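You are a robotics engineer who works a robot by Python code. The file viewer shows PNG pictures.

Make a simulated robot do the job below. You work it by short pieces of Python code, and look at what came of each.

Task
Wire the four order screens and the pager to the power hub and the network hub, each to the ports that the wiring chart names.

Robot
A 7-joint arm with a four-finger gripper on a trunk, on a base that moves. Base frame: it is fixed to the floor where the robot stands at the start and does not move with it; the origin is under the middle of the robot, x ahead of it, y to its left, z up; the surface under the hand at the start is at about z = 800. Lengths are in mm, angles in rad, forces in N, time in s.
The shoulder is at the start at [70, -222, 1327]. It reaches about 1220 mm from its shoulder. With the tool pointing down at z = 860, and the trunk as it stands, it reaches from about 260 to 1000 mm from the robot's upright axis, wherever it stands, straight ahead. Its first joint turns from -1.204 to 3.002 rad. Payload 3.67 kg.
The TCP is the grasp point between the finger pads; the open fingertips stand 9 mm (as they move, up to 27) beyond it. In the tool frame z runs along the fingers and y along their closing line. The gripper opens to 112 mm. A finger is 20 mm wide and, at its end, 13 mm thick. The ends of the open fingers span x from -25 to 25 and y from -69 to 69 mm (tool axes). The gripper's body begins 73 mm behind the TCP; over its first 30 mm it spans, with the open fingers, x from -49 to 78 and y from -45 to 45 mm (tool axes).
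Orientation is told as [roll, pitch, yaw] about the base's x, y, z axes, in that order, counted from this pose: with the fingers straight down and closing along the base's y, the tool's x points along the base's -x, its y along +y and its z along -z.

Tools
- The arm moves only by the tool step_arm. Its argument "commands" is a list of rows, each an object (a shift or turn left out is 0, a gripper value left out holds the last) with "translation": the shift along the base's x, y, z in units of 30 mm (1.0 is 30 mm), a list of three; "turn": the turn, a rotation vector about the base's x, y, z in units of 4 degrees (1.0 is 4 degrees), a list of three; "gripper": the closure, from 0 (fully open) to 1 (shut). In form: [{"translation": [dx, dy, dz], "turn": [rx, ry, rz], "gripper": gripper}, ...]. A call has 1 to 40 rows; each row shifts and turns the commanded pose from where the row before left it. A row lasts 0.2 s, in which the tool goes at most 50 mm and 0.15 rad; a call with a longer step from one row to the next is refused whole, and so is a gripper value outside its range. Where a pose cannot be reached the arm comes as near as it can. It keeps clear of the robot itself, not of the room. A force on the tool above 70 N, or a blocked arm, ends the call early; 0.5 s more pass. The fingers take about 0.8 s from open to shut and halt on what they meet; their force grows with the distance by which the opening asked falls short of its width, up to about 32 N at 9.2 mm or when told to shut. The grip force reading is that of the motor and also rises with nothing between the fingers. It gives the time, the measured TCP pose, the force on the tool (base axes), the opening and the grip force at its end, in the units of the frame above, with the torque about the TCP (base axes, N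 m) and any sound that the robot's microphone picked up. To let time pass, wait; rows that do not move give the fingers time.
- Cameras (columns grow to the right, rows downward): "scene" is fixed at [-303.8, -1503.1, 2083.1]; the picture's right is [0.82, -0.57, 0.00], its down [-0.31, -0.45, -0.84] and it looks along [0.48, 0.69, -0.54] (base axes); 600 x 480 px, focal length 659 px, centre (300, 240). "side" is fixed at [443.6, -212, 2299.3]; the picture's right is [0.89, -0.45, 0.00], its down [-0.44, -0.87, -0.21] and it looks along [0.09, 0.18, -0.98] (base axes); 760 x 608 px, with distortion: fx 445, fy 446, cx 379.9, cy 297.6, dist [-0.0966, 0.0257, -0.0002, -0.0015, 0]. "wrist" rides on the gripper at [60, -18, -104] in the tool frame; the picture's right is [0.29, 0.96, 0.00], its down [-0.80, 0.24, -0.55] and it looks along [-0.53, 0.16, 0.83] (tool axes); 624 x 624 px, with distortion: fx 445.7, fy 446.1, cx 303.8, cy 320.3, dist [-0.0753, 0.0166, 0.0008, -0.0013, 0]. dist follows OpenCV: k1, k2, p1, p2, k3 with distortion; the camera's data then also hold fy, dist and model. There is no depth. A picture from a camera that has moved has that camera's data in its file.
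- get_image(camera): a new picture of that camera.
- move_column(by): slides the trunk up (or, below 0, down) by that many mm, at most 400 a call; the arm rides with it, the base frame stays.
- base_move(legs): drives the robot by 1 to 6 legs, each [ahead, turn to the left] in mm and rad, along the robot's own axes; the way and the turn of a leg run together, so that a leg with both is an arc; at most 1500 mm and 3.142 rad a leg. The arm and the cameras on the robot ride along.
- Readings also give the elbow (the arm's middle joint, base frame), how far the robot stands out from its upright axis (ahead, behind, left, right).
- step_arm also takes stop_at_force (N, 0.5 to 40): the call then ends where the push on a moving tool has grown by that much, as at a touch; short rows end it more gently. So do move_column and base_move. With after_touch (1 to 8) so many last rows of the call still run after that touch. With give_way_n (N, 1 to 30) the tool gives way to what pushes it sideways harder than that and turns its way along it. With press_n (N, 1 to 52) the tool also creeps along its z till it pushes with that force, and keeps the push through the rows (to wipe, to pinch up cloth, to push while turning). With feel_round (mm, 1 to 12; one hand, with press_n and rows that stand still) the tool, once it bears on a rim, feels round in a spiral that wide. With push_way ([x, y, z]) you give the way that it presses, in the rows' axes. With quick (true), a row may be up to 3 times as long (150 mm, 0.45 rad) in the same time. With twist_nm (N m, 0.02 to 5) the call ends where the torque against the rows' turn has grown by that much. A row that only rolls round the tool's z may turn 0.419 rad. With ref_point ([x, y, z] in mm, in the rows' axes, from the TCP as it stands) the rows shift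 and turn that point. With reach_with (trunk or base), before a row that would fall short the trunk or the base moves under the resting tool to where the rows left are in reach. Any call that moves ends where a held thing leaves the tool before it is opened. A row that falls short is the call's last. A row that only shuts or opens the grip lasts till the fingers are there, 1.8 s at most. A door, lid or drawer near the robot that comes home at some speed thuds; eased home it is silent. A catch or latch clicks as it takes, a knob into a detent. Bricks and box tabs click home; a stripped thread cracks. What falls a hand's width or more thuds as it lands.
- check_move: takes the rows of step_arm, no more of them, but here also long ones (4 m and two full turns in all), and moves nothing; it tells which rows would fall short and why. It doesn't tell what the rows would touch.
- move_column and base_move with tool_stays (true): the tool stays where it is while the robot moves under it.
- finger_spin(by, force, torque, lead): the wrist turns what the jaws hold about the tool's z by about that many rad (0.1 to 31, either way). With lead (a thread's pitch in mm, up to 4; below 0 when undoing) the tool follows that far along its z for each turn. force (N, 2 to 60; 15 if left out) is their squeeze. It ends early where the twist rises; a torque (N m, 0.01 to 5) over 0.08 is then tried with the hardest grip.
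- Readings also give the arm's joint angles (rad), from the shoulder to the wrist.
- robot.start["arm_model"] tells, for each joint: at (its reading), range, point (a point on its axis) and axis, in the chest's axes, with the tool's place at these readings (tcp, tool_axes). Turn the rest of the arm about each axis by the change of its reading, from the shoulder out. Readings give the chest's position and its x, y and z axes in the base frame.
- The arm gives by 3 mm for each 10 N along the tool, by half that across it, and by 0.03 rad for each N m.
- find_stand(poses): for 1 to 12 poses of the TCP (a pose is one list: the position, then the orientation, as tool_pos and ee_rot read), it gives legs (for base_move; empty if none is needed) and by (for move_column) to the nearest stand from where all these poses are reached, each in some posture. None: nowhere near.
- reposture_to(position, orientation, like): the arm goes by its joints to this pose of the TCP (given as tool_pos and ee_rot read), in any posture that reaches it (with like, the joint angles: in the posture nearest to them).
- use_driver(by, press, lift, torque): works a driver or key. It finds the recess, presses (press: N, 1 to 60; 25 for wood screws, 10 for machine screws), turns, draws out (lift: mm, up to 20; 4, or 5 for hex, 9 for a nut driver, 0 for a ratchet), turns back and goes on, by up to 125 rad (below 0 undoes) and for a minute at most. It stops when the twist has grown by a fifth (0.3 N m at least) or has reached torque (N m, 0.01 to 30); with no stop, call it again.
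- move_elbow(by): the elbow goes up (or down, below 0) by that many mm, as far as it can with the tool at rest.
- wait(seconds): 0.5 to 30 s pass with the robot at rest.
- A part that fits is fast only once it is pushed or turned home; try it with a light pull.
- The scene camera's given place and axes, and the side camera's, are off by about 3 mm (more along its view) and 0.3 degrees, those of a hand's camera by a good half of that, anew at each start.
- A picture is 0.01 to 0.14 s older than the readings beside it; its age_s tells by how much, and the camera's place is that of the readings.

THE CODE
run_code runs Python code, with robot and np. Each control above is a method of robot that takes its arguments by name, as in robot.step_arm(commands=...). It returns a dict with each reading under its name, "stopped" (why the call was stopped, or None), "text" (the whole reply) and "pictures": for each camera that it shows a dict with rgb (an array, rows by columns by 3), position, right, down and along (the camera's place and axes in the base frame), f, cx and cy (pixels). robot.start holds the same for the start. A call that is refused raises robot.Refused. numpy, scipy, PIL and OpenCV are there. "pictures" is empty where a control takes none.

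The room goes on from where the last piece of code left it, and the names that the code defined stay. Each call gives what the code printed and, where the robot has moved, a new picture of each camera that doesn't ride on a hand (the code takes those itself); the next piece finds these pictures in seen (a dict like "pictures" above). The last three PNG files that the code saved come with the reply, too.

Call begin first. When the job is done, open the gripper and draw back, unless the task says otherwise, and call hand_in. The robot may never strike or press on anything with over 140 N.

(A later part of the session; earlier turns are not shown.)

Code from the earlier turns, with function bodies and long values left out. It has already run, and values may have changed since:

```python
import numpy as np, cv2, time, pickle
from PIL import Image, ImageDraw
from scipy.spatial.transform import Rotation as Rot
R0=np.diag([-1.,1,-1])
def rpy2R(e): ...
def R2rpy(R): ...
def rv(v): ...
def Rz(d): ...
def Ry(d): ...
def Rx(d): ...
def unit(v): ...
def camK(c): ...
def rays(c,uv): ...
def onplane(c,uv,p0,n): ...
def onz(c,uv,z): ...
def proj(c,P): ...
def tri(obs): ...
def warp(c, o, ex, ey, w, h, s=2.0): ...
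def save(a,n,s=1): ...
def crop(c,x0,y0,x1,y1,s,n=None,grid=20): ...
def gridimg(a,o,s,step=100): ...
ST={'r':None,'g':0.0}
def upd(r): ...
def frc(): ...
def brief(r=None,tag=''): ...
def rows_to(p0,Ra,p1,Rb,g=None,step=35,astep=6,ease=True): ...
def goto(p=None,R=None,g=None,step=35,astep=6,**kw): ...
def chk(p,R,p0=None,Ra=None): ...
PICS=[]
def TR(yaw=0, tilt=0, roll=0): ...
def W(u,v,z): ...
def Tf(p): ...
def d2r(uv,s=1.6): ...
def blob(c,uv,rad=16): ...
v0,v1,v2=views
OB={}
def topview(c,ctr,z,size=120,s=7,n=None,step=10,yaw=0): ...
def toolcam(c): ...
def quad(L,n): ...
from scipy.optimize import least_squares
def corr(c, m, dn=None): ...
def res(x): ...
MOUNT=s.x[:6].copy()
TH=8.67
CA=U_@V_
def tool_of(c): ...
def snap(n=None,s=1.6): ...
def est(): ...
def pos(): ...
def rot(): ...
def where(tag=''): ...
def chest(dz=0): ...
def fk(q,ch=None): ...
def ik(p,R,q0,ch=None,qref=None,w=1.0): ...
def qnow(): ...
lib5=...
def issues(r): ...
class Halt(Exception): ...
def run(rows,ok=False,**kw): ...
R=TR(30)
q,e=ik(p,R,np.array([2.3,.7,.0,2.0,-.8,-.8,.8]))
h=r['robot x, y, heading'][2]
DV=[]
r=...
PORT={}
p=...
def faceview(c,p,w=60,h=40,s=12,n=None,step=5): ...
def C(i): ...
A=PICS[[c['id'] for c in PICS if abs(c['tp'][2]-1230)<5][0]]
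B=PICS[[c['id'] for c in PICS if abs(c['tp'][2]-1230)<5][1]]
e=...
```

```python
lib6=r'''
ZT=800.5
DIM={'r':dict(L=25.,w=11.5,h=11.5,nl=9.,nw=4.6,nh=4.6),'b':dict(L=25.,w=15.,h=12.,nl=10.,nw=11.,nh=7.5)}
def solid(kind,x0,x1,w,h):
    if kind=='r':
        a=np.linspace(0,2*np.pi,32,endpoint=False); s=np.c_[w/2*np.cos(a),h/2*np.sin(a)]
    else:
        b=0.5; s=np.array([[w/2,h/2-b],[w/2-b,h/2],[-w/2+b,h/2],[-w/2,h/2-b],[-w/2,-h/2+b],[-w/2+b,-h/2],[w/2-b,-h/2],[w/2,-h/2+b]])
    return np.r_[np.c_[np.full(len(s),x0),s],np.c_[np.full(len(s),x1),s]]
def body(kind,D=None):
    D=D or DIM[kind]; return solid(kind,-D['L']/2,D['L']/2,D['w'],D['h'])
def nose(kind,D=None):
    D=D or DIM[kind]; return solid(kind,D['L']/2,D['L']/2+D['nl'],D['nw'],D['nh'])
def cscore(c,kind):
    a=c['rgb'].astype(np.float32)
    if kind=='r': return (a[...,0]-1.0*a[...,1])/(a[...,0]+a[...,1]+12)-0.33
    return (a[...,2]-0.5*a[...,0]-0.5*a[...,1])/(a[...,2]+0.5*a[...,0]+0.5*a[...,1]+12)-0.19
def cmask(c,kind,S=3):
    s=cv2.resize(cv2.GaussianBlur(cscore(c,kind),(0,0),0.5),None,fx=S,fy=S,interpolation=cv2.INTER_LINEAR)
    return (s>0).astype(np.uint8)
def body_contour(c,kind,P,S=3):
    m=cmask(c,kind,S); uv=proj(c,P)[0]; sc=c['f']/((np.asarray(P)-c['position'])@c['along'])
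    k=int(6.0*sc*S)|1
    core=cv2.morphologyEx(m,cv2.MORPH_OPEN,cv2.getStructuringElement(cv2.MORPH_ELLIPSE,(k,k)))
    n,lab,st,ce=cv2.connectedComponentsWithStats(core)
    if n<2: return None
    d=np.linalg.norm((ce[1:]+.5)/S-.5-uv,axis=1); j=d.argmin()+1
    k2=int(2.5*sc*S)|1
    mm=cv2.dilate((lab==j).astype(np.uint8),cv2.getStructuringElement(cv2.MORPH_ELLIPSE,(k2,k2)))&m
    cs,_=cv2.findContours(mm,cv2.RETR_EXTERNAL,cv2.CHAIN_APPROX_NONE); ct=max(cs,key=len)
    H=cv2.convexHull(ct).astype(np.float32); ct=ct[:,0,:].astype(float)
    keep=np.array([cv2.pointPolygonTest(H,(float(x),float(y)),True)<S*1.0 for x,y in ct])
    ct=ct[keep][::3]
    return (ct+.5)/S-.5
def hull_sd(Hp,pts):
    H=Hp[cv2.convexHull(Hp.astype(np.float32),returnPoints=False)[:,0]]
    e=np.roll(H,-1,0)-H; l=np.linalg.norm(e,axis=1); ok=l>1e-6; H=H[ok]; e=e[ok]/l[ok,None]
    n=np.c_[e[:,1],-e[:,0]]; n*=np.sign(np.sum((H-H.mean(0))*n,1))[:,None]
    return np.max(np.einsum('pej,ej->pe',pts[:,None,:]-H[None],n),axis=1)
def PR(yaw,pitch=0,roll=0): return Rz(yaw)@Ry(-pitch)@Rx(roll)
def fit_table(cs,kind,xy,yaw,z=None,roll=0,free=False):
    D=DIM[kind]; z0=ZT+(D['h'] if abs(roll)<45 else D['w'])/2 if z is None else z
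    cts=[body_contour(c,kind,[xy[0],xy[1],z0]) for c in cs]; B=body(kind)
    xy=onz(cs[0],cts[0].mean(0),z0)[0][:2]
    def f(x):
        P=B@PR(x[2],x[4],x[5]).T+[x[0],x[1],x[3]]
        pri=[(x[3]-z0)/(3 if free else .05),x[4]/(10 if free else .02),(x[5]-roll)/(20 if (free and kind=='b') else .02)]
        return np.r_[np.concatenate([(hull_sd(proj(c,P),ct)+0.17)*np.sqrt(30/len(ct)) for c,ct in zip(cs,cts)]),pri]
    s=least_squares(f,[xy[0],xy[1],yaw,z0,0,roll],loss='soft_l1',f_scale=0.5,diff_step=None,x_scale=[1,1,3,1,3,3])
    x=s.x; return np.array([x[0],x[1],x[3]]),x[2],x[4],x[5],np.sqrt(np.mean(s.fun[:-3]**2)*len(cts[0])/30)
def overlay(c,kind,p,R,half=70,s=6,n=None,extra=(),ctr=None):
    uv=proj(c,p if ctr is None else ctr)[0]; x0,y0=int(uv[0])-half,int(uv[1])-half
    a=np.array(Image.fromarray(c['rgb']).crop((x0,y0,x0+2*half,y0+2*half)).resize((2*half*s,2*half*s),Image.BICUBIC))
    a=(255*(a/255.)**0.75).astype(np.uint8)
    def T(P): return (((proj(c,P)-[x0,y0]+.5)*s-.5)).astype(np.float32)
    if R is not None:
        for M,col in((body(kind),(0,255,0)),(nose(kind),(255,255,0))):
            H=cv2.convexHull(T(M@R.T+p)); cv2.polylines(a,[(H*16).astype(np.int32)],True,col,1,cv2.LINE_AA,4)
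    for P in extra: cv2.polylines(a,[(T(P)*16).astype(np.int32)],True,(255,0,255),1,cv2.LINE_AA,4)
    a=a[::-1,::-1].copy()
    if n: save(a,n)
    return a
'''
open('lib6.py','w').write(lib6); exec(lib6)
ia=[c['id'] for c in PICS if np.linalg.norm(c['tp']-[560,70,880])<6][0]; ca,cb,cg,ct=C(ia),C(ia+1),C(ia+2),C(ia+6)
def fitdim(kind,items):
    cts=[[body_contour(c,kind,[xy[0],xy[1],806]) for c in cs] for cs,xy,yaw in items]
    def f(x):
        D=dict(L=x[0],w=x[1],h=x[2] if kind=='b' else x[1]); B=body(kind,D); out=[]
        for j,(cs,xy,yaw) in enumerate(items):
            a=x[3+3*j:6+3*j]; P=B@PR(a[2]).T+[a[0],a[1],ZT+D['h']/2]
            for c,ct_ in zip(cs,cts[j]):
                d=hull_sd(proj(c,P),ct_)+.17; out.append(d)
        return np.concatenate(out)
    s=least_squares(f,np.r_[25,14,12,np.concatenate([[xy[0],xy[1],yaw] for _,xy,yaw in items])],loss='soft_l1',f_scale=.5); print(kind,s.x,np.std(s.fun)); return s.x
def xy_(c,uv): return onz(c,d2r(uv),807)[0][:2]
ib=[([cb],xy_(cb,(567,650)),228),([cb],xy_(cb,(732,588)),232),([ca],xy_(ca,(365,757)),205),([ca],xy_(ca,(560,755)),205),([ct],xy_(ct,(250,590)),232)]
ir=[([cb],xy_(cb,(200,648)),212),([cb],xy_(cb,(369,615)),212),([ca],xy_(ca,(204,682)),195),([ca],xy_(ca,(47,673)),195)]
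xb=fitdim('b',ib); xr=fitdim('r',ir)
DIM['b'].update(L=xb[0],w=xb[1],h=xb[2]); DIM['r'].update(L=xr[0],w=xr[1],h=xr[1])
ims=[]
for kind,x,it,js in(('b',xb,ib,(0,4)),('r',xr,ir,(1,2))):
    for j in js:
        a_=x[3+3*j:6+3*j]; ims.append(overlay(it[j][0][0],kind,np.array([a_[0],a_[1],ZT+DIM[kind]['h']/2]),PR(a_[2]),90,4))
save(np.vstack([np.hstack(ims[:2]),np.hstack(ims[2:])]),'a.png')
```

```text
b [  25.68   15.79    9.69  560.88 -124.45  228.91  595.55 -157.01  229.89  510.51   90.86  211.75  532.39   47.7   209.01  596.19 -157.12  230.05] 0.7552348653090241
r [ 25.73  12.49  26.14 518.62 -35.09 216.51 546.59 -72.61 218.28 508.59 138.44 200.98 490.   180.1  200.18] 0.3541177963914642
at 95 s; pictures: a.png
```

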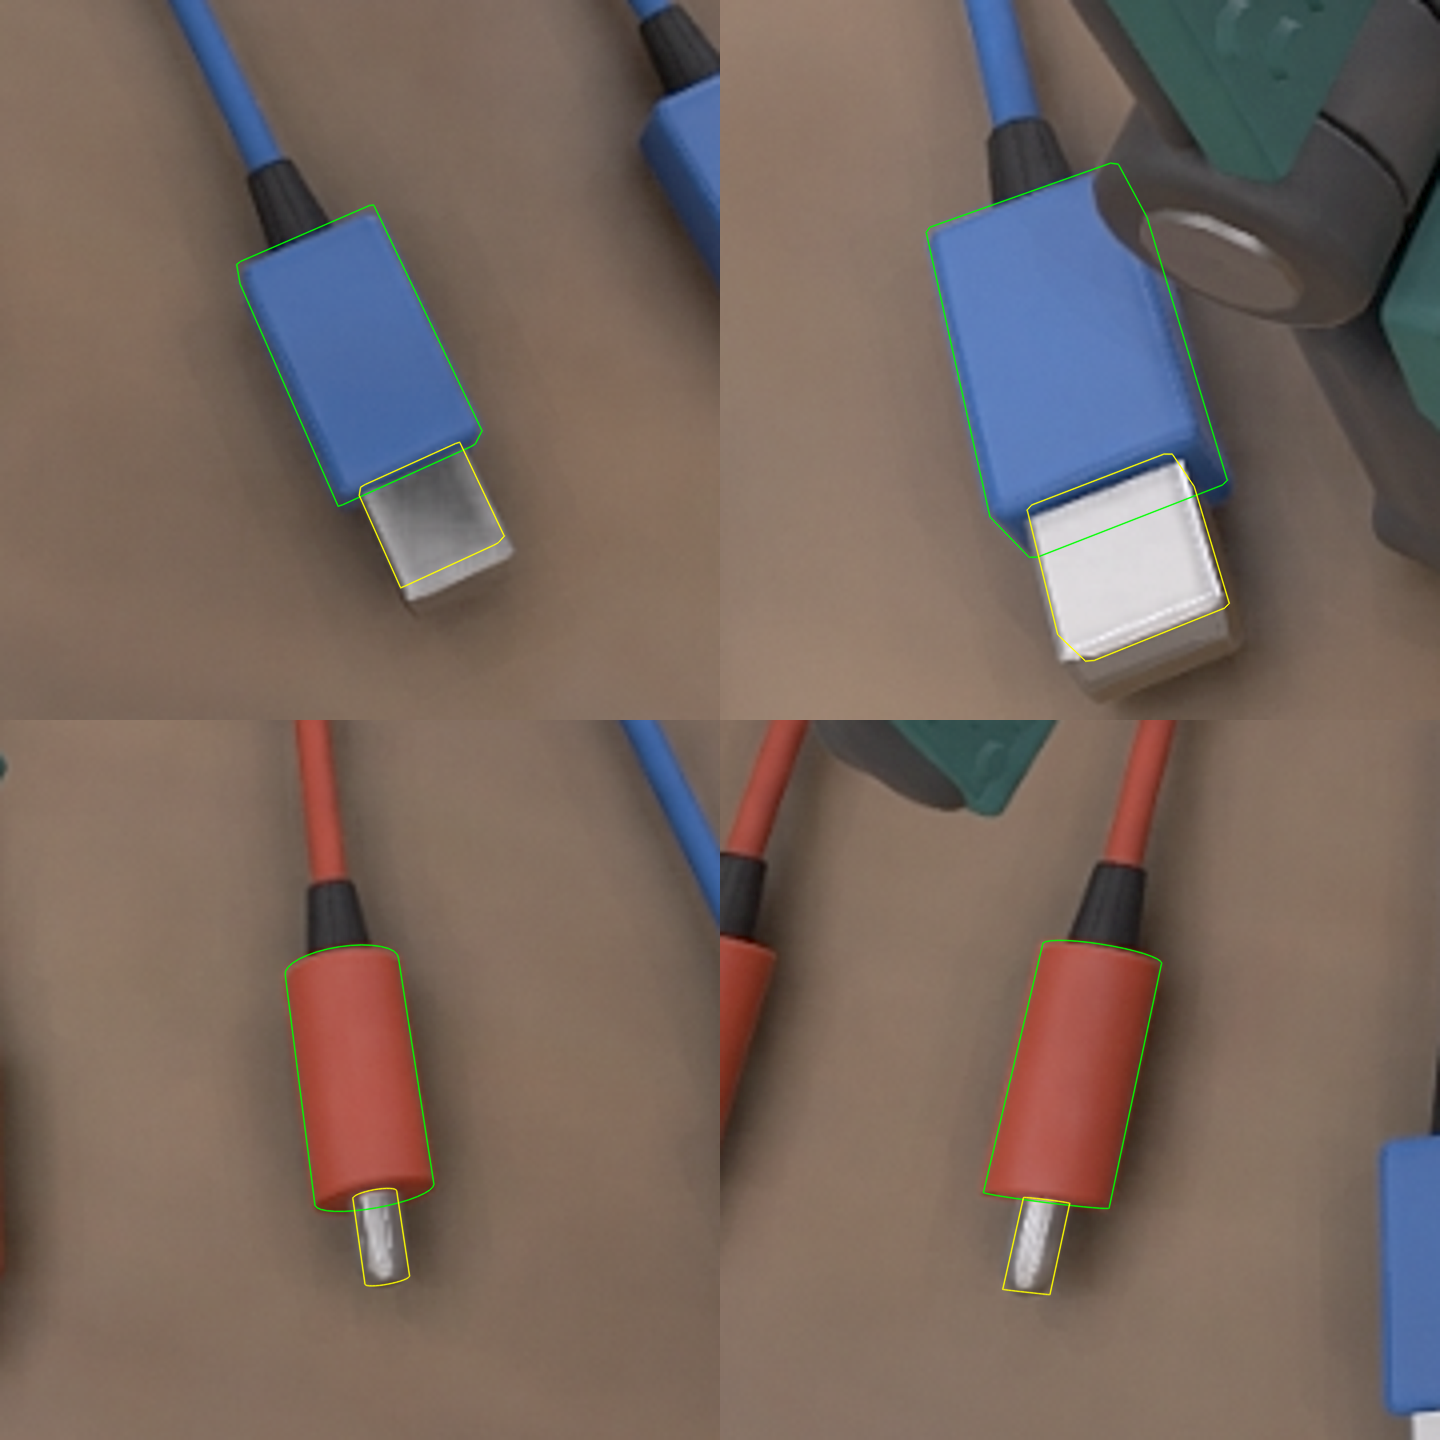

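```python
DIM['b'].update(L=25.2,w=15.2,h=12.,nl=11.5,nw=11.6,nh=8.); DIM['r'].update(L=25.4,w=12.2,h=12.2,nl=9.5,nw=5.,nh=5.)
lib7=r'''
CMD={}
def resync():
    p,R=est(); CMD.update(p=p,R=R)
def run(rows,ok=False,fuse=0.3,**kw):
    for i in range(0,len(rows),40):
        part=rows[i:i+40]
        r=upd(robot.step_arm(commands=part,**kw))
        I=issues(r)
        if I: print('  >>',I)
        bad=r['stopped'] or 'out of reach' in r['text']
        if bad or 'press_n' in kw or 'give_way_n' in kw: resync()
        else:
            for w in part:
                CMD['p']=CMD['p']+30*np.array(w.get('translation',[0,0,0])); CMD['R']=rv(np.radians(4*np.array(w.get('turn',[0,0,0]),float)))@CMD['R']
            p,R=est(); d=p-CMD['p']; dr=Rot.from_matrix(R@CMD['R'].T).as_rotvec()
            if np.linalg.norm(d)>7 or np.linalg.norm(dr)>0.04: print('  (off by',Tf(d),np.degrees(dr),')')
            if np.linalg.norm(frc())<2.5 and fuse: CMD['p']=CMD['p']+fuse*d; CMD['R']=rv(fuse*dr)@CMD['R']
        if bad:
            if ok: break
            raise Halt(str(I))
    return r
def goto(p=None,R=None,g=None,step=30,astep=6,**kw):
    p=CMD['p'] if p is None else p; R=CMD['R'] if R is None else R
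    return run(rows_to(CMD['p'],CMD['R'],p,R,g,step,astep),**kw)
def rel(du=0,dv=0,dz=0,step=10,**kw):
    kw.setdefault('fuse',0); return goto(CMD['p']+W(du,dv,dz),step=step,**kw)
def cyaw():
    # heading of the tool's -x, unwrapped with the help of the wrist joints
    a=-CMD['R'][:,0]; y=np.degrees(np.arctan2(a[1],a[0]))
    return y+360*np.round((ST.get('yaw',0)-y)/360)
def fly(p,yaw,tilt=0,g=None,step=30,astep=7,**kw):
    y0=cyaw(); p0=CMD['p'].copy(); p=np.asarray(p,float); Ra=CMD['R'].copy()
    D0=Rz(-y0)@Ra; D1=TR(0,tilt); dr=Rot.from_matrix(D1@D0.T).as_rotvec()
    n=max(1,int(np.ceil(np.linalg.norm(p-p0)/step)),int(np.ceil(np.hypot(yaw-y0,np.degrees(np.linalg.norm(dr)))/astep)))
    w=np.ones(n) if n<3 else np.r_[.35,.65,np.ones(n-2),.65,.35]
    s=np.cumsum(w)/w.sum(); rows=[]; pp,RR=p0,Ra
    for k in s:
        pk=p0+(p-p0)*k; Rk=Rz(y0+(yaw-y0)*k)@rv(dr*k)@D0
        row={'translation':((pk-pp)/30).tolist(),'turn':(np.degrees(Rot.from_matrix(Rk@RR.T).as_rotvec())/4).tolist()}
        if g is not None: row['gripper']=float(g)
        rows.append(row); pp,RR=pk,Rk
    t=robot.check_move(commands=rows[:40])['text']
    if not t.startswith('every row'): raise Halt('check: '+t)
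    ST['yaw']=(y0+yaw)/2
    r=run(rows,**kw); ST['yaw']=yaw; return r
def G(w): return float(np.clip(1-w/112.,0,1))
def grip(w,n=1): return run([{'gripper':G(w)}]+[{}]*n,fuse=0)
'''
open('lib7.py','w').write(lib7); exec(lib7)
resync(); ST['yaw']=TH
fly(W(640,150,960),TH); where()
fly([520,190,900],110,g=G(60)); where()
fly([510,187,880],200,g=G(60)); where()
c=snap('w.png')
f=fit_table([c],'r',[490,180],200); print(f)
overlay(c,'r',f[0],PR(f[1]),70,6,'a.png');
```

```text
t 96.3 uvz [638.9 150.6 959.9] rpy [-0.1 -0.   0.1] F [ 0.7  0.2 -0.1] T [0.01 0.01 0.03] w 111.8 ff 0.1 j [2.33, 0.44, 0.74, 2.12, -1.12, -0.91, 1.25] 
 t 100.1 uvz [539.2 108.3 898.8] rpy [ -0.1   0.1 101.1] F [-0.1 -0.2  0.2] T [ 0.05  0.   -0.01] w 60.5 ff 0.1 j [2.2, 0.61, 0.78, 2.37, -1.45, -0.96, -0.22] 
 t 103.4 uvz [531.8 105.9 879.7] rpy [  -0.5    0.2 -168.9] F [ 0.9 -0.5 -0.1] T [-0.04  0.01  0.02] w 60.5 ff 0.1 j [2.13, 0.64, 0.81, 2.38, -1.53, -0.98, -1.75] 
(array([485.49, 184.18, 806.6 ]), np.float64(200.08380355502595), np.float64(-7.850495337442297e-05), np.float64(4.0806707620167474e-05), np.float64(0.5167504304887144))
at 103 s; pictures: scene, side, w.png, a.png
```

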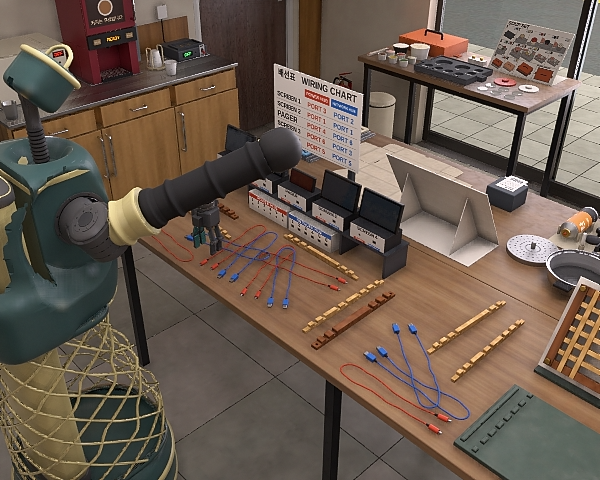

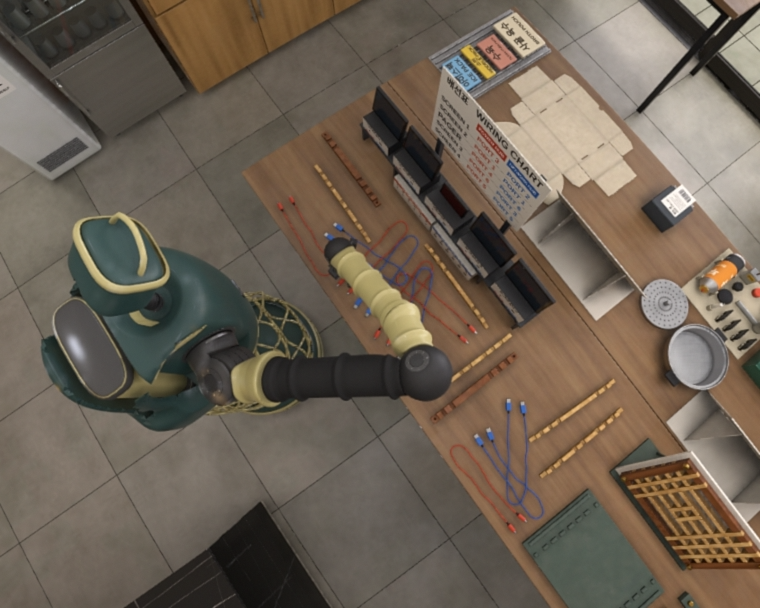

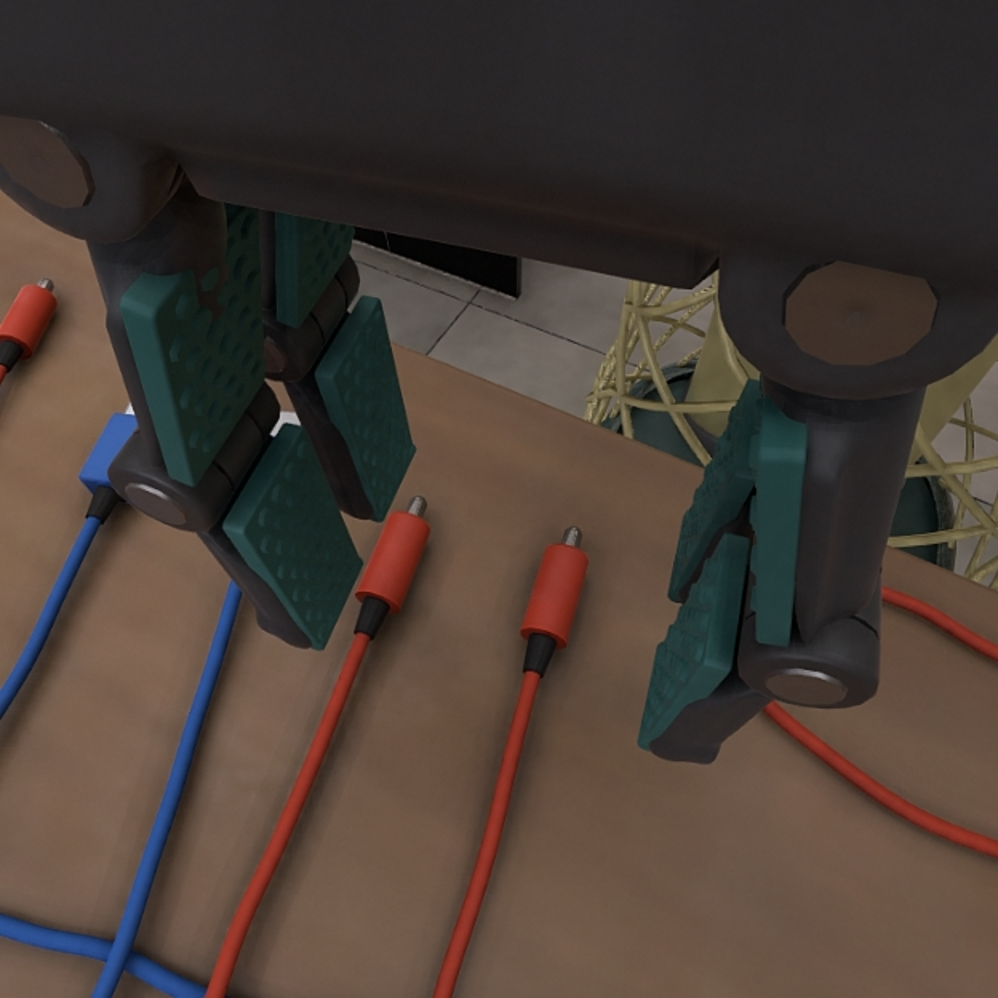

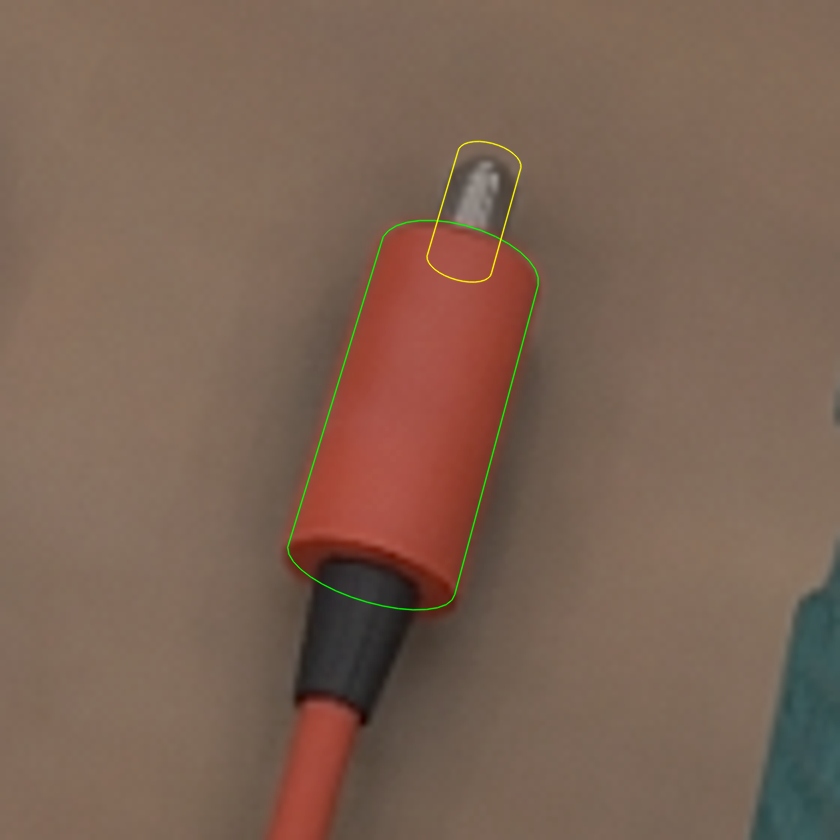

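```python
CAL=[]
P0=np.array([487.5,182,806.6])
fly(CMD['p']+[0,0,20],200,g=0.0)
for yaw,z,tilt in [(200,870,0),(160,900,0),(120,870,0),(80,910,0),(40,870,0),(10,890,0),(10,880,20),(100,880,-20),(190,880,15),(225,875,0)]:
    p=P0+Rz(yaw)@[-20,0,0]; p[2]=z
    if tilt: p+=Rz(yaw)@[-1.2*tilt,0,0]
    fly(p,yaw,tilt); c=snap(); c['cmd']=(CMD['p'].copy(),CMD['R'].copy()); CAL.append(c)
    f=fit_table([c],'r',P0[:2],200); print(yaw,tilt,f[0],round(f[1],1),round(f[4],2),c['tp']-p,c['tp0']-p)
```

```text
200 0 [485.01 183.21 806.6 ] 199.9 0.55 [-0.37 -2.7  -0.24] [2.01 1.06 0.  ]
160 0 [485.48 184.23 806.6 ] 200.1 0.37 [-2.38 -1.11 -0.08] [ 0.11 -0.36  1.1 ]
120 0 [487.68 184.09 806.6 ] 200.0 0.4 [-1.82 -0.6   0.27] [ 0.1  -0.48  1.9 ]
80 0 [487.58 185.83 806.6 ] 200.4 0.58 [-2.18  2.39  2.25] [-1.23  2.1   1.7 ]
40 0 [488.56 183.67 806.6 ] 200.2 0.39 [-0.19  0.39 -0.39] [1.92 0.36 0.4 ]
10 0 [489.17 182.76 806.6 ] 200.1 0.4 [ 0.32  0.   -1.22] [ 0.9   0.97 -0.4 ]
Traceback (most recent call last):
  File "code20", line 8, in <module>
    fly(p,yaw,tilt); c=snap(); c['cmd']=(CMD['p'].copy(),CMD['R'].copy()); CAL.append(c)
    ~~~^^^^^^^^^^^^
Halt: check: would fall short: row 2, 3, 4, 5 (row 2: joint 4 at its end (1 is at the shoulder); short by 5.0 mm and 0.035 rad; the last pose is in reach with the trunk moved by 200.0 mm; with reach_with the robot looks for a place from which the rows are in reach)
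at 115 s; pictures: scene, side
```

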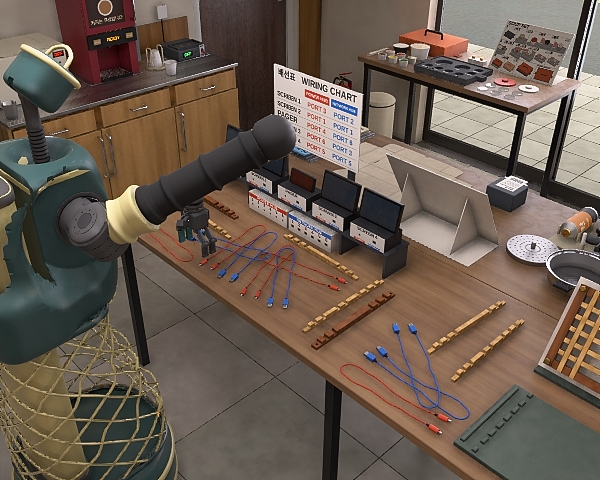

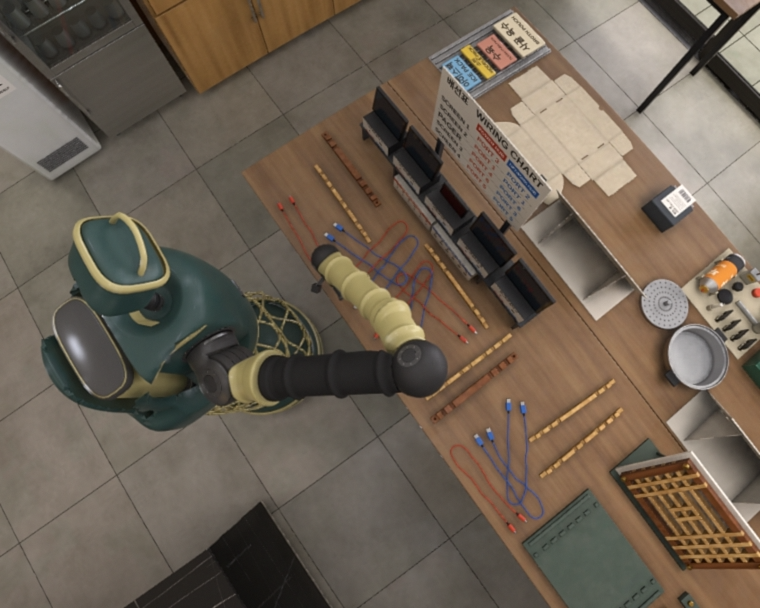

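```python
OFF=np.array([60.,-18.,-104.])
def RAW(c):
    d=dict(c)
    if 'raw' in c: d.update(c['raw'])
    return d
OB2={k:[(RAW(c),uv) for c,uv in l] for k,l in OB.items() if len(l)>1}
for nm,kind,xy,yaw in (('a','r',P0[:2],200),('b','r',[506,142],201)):
    OB2[nm]=[]
    for c in CAL+[PICS[CAL[0]['id']-1]]:
        f=fit_table([c],kind,xy,yaw)
        if f[4]<0.8 and np.linalg.norm(f[0][:2]-xy)<8: OB2[nm].append((RAW(c),proj(c,f[0])[0]))
    print(nm,len(OB2[nm]))
keys=list(OB2); ids=sorted({c['id'] for l in OB2.values() for c,_ in l})
def res(x):
    m=x[:6]; N=x[6:6+6*len(ids)].reshape(-1,6); P=x[6+6*len(ids):].reshape(-1,3)
    cs={i:corr(RAW(PICS[i]),m,N[j]) for j,i in enumerate(ids)}
    out=[m/np.array([1.5]*3+[.003]*3),(N/np.array([.6]*3+[.001]*3)).ravel()]
    for k,p in zip(keys,P):
        for c,uv in OB2[k]: out.append((proj(cs[c['id']],p)[0]-uv)/(0.25 if len(k)>1 else .5))
    d=dict(zip(keys,P)); out.append([(d['a'][2]-6.1-(d['P6'][2]-25.7))/0.7,(d['b'][2]-d['a'][2])/.3])
    return np.concatenate(out)
x0=np.r_[np.zeros(6+6*len(ids)),np.array([tri(OB2[k])[0] for k in keys]).ravel()]
s=least_squares(res,x0,x_scale='jac'); print(s.cost,len(s.fun),s.x[:3],s.x[3:6]*1000)
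cov=np.linalg.inv(s.jac.T@s.jac); print(np.sqrt(np.diag(cov))[:6]*[1,1,1,1000,1000,1000])
print('shift in tool axes',s.x[:3]@CA)
PB=dict(zip(keys,s.x[6+6*len(ids):].reshape(-1,3)))
for k,p in PB.items(): print(k,Tf(p),Tf(p)-PORT[k] if k in PORT else p)
```

```text
a 7
b 7
12.013010721879494 252 [ 0.48 -0.19 -0.26] [-0.55  0.37 -2.43]
[0.44 0.89 1.07 2.23 1.75 1.33]
shift in tool axes [ 0.43  0.37 -0.11]
P1 [869.59 273.45 826.07] [-1.16  0.8  -1.13]
P2 [869.64 239.35 826.15] [-1.11  0.75 -1.05]
P3 [869.58 205.24 826.15] [-1.17  0.69 -1.05]
P4 [869.63 171.15 826.12] [-1.12  0.65 -1.08]
P5 [869.58 137.06 826.16] [-1.17  0.61 -1.04]
P6 [869.53 102.97 826.25] [-1.22  0.57 -0.95]
N1 [869.57  48.84 826.31] [-1.18  0.64 -0.94]
N2 [869.59  14.78 826.33] [-1.16  0.58 -0.92]
N3 [869.34 -19.26 826.54] [-1.41  0.54 -0.71]
N4 [869.34 -53.22 826.56] [-1.41  0.58 -0.69]
N5 [869.3  -87.18 826.61] [-1.45  0.62 -0.64]
PGp [889.52 107.93 919.45] [-1.18  0.73 -0.95]
PGn [889.55  43.8  919.47] [-1.15  0.6  -0.93]
S2n [889.82 224.35 919.42] [-0.88  0.95 -0.98]
S3p [888.82 -72.33 919.75] [-1.88  0.67 -0.65]
S3n [ 889.02 -136.19  919.79] [-1.68  0.81 -0.61]
N6 [ 869.66 -121.11  826.3 ] [-1.09  0.69 -0.95]
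S4p [ 889.81 -252.53  919.72] [-0.89  0.67 -0.68]
S4n [ 890.09 -316.81  919.6 ] [-0.61  0.39 -0.8 ]
a [509.14 107.81 806.65] [487.07 183.33 806.65]
b [521.27  63.55 806.66] [505.73 141.4  806.66]
at 115 s; pictures: none, as the robot has not moved
```

```python
MOUNT=s.x[:6].copy()
for k in PORT: PORT[k]=PORT[k]+[-1.15,0.65,-1.0]
lib8=r'''
def toolcam(c):
    R=c['tR']; d=dict(c); d['position']=(c['position']-c['tp'])@R
    for k in('right','down','along'): d[k]=c[k]@R
    return d
XG=-22.0
def hover(kind,xy,yaw,z=866,roll=0,op=30,n='a.png',zp=None):
    p=np.r_[xy[0],xy[1],z]+Rz(yaw)@[XG,0,0]
    fly(p,yaw,0,g=G(op+12))
    c=snap(); f=fit_table([c],kind,xy,yaw,z=zp,roll=roll)
    print('plug',f[0],'yaw',round(f[1],1),'rms',round(f[4],2))
    if n: overlay(c,kind,f[0],PR(f[1],0,roll),110,4,n)
    # put in the frame of the commanded pose
    P=f[0]+0.5*(CMD['p']-c['tp'])*[1,1,0]
    return P,f[1],f[4]
def take(kind,P,yaw,op=28,xg=None,ztip=1.2,lift=25):
    xg=XG if xg is None else xg
    p=np.r_[P[0],P[1],850]+Rz(yaw)@[xg,0,0]
    fly(p,yaw,0,g=G(op),step=15)
    z=P[2]-DIM[kind]['h']/2+27+ztip
    r=run(rows_to(CMD['p'],CMD['R'],np.r_[p[:2],z],CMD['R'],step=5),stop_at_force=4,ok=True)
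    if r['stopped']:
        where('touched'); 
        if pos()[2]>z+3.5: raise Halt('touched high')
        rel(dz=1.5)
    ST['pre']=snap()
    run([{'gripper':G(DIM[kind]['w']+3)},{'gripper':1.0},{}],fuse=0); where('shut')
    ST['post']=snap()
    if lift: rel(dz=lift,fuse=.3); where('lifted')
'''
open('lib8.py','w').write(lib8); exec(lib8)
fly([505,190,890],200)
P,y,e=hover('r',[487,183.3],200.1)
take('r',P,y)
c=snap('w.png'); save(ST['pre']['rgb'][::-1,::-1].copy(),'b.png',1.6)
```

```text
plug [487.95 183.99 806.6 ] yaw 200.1 rms 0.66
  >> ['mean force: [0.01, -0.01, 0.3]']
shut t 126.6 uvz [532.4 113.5 827.9] rpy [   0.2    0.  -168.6] F [-0.1  0.4  0.7] T [ 0.    0.02 -0.03] w 12.8 ff 31.6 j [2.04, 0.6, 0.78, 2.36, -1.64, -0.95, -1.68] 
lifted t 128.0 uvz [532.3 112.7 853. ] rpy [   0.2    0.1 -168.5] F [ 0.8 -0.1 -0.6] T [-0.02  0.01 -0.03] w 12.8 ff 31.9 j [2.08, 0.61, 0.8, 2.37, -1.59, -0.97, -1.71]
at 128 s; pictures: scene, side, a.png, w.png, b.png
```

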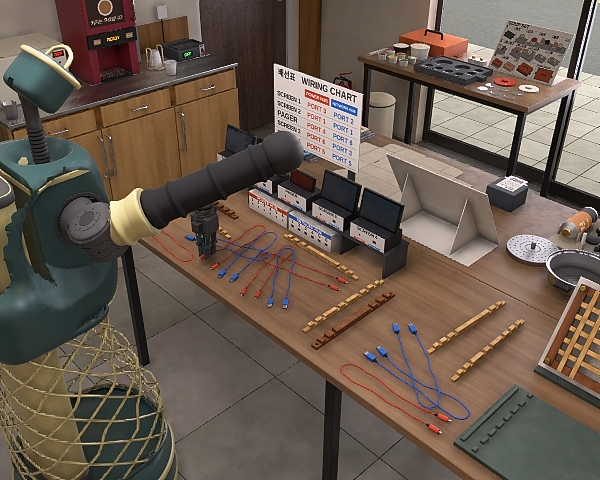

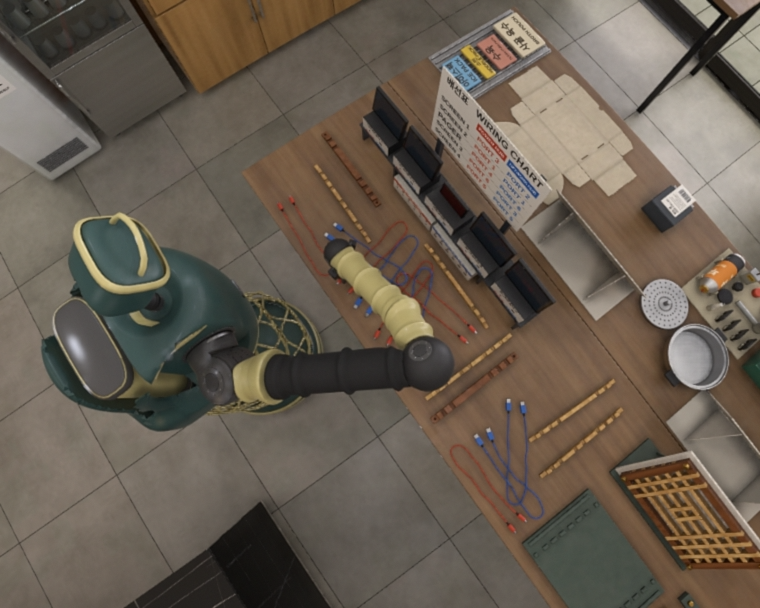

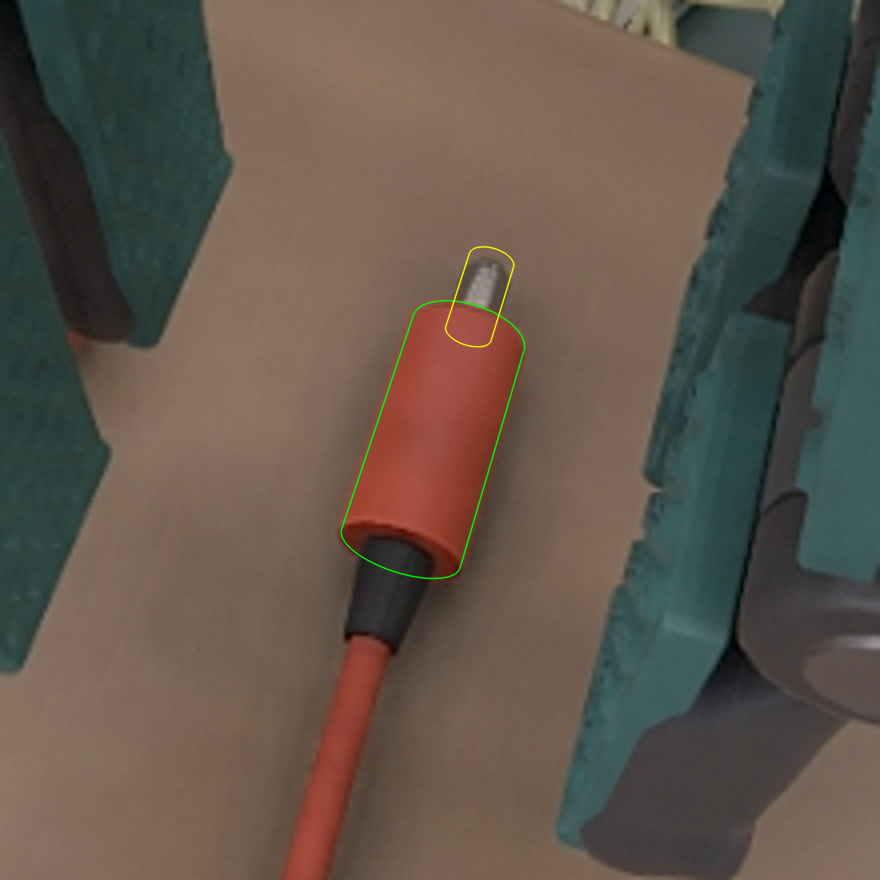

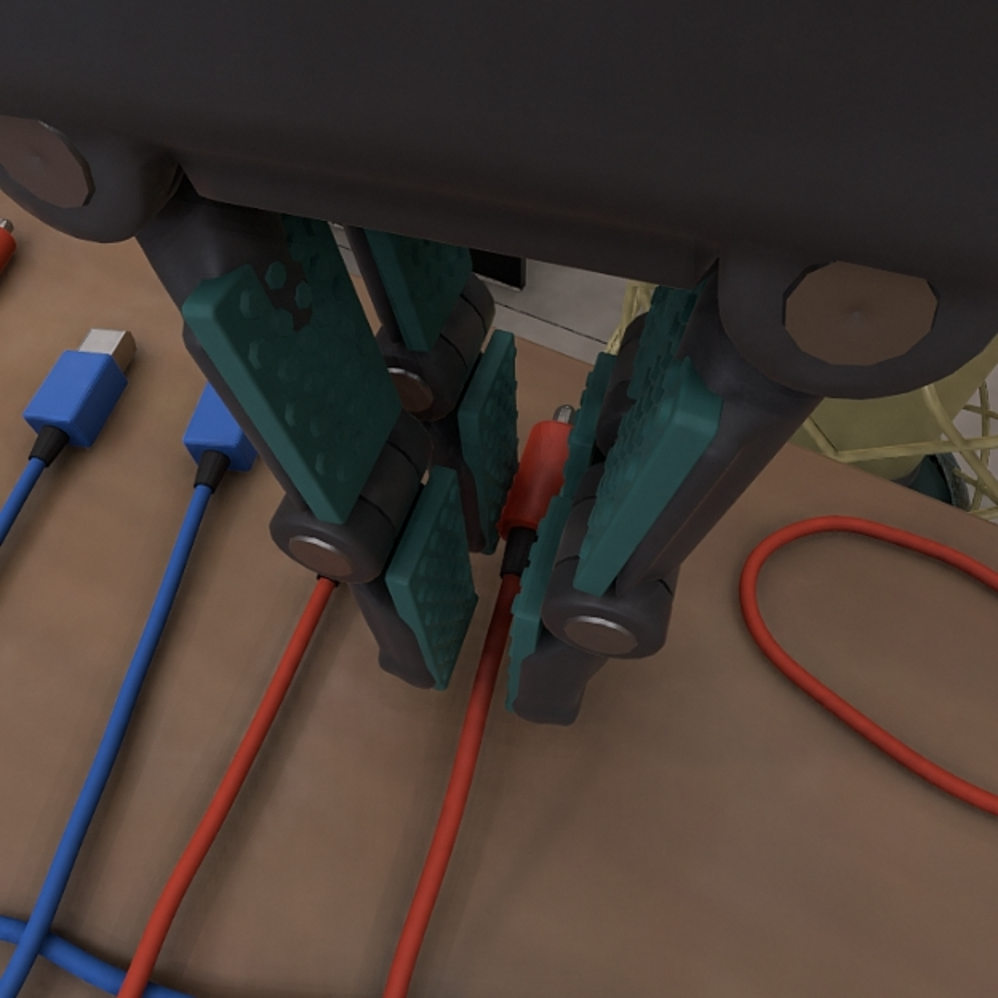

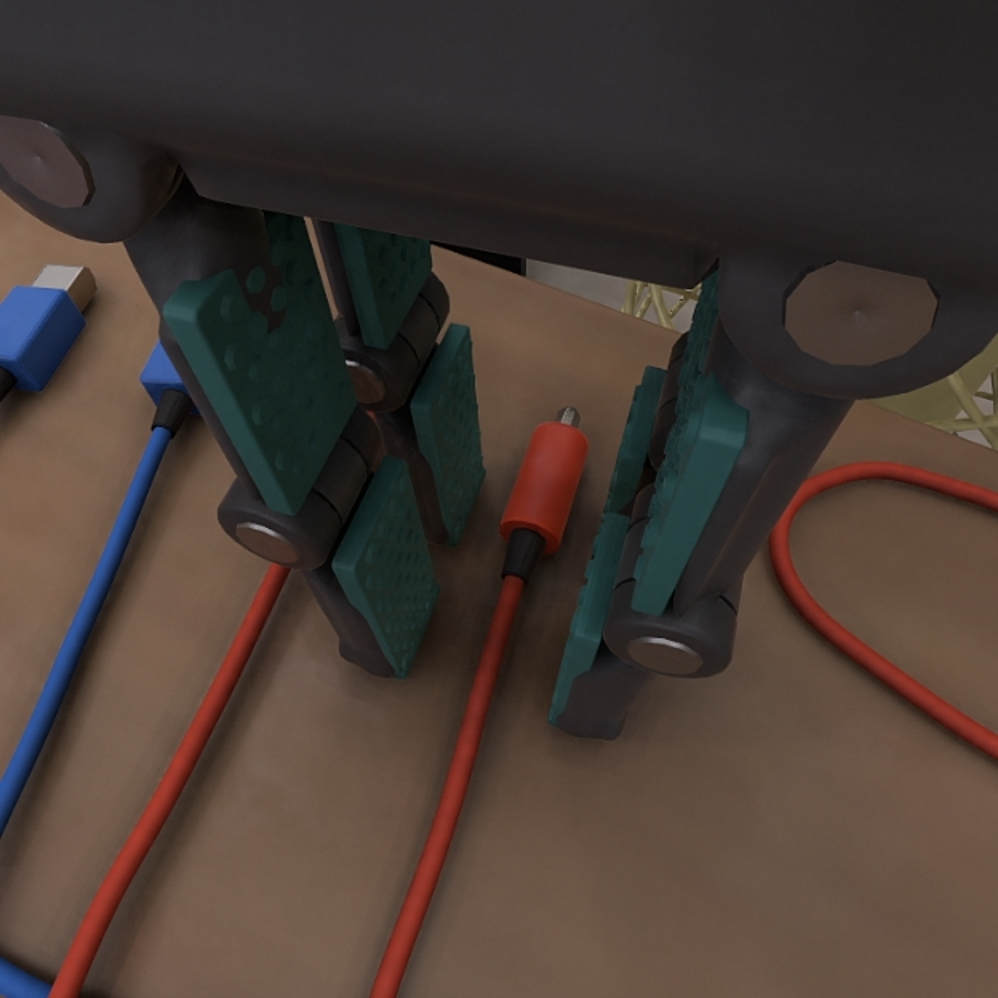

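```python
def overview(n='o.png',cam=None):
    a=robot.get_image(camera='scene')['pictures']['scene']
    crop(a,120,130,440,400,4,n,grid=0)
c0=snap(); tc=toolcam(ST['pre'])
f=fit_table([ST['pre']],'r',P[:2],200); pre=ST['pre']; Pt=(f[0]-pre['tp'])@pre['tR']; print('in tool before shutting',Pt,f[1:])
fly(W(560,130,930),170); where()
fly(W(680,200,950),70); where()
fly(W(770,270,900),TH); where()
c=snap('w.png'); overview()
overlay(toolcam(c),'r',np.array([Pt[0],0,Pt[2]]),R0,70,6,'a.png');
```

```text
in tool before shutting [-22.04  -0.34  22.11] (np.float64(200.14846010976143), np.float64(-0.00028303038339189997), np.float64(4.7954426300049774e-05), np.float64(1.0985468199835866))
 t 129.8 uvz [560.5 129.6 929.6] rpy [ -0.1   0.1 161.4] F [-0.6  0.3 -0.2] T [-0.02  0.05  0.01] w 12.8 ff 31.8 j [2.18, 0.62, 0.88, 2.31, -1.38, -1.03, -1.32] 
 t 133.8 uvz [679.5 199.6 949.3] rpy [-0.2 -0.  61.4] F [ 0.7 -0.3  0.3] T [-0.04  0.02  0.  ] w 12.8 ff 32.1 j [2.24, 0.36, 0.8, 1.99, -1.1, -0.93, 0.18] 
 t 136.7 uvz [769.6 270.1 899.9] rpy [-0.  -0.2  0.2] F [ 0.3 -0.2  0.3] T [0.03 0.05 0.01] w 12.8 ff 31.6 j [2.17, 0.11, 0.68, 1.7, -0.87, -0.84, 1.05]
at 137 s; pictures: scene, side, w.png, o.png, a.png
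```

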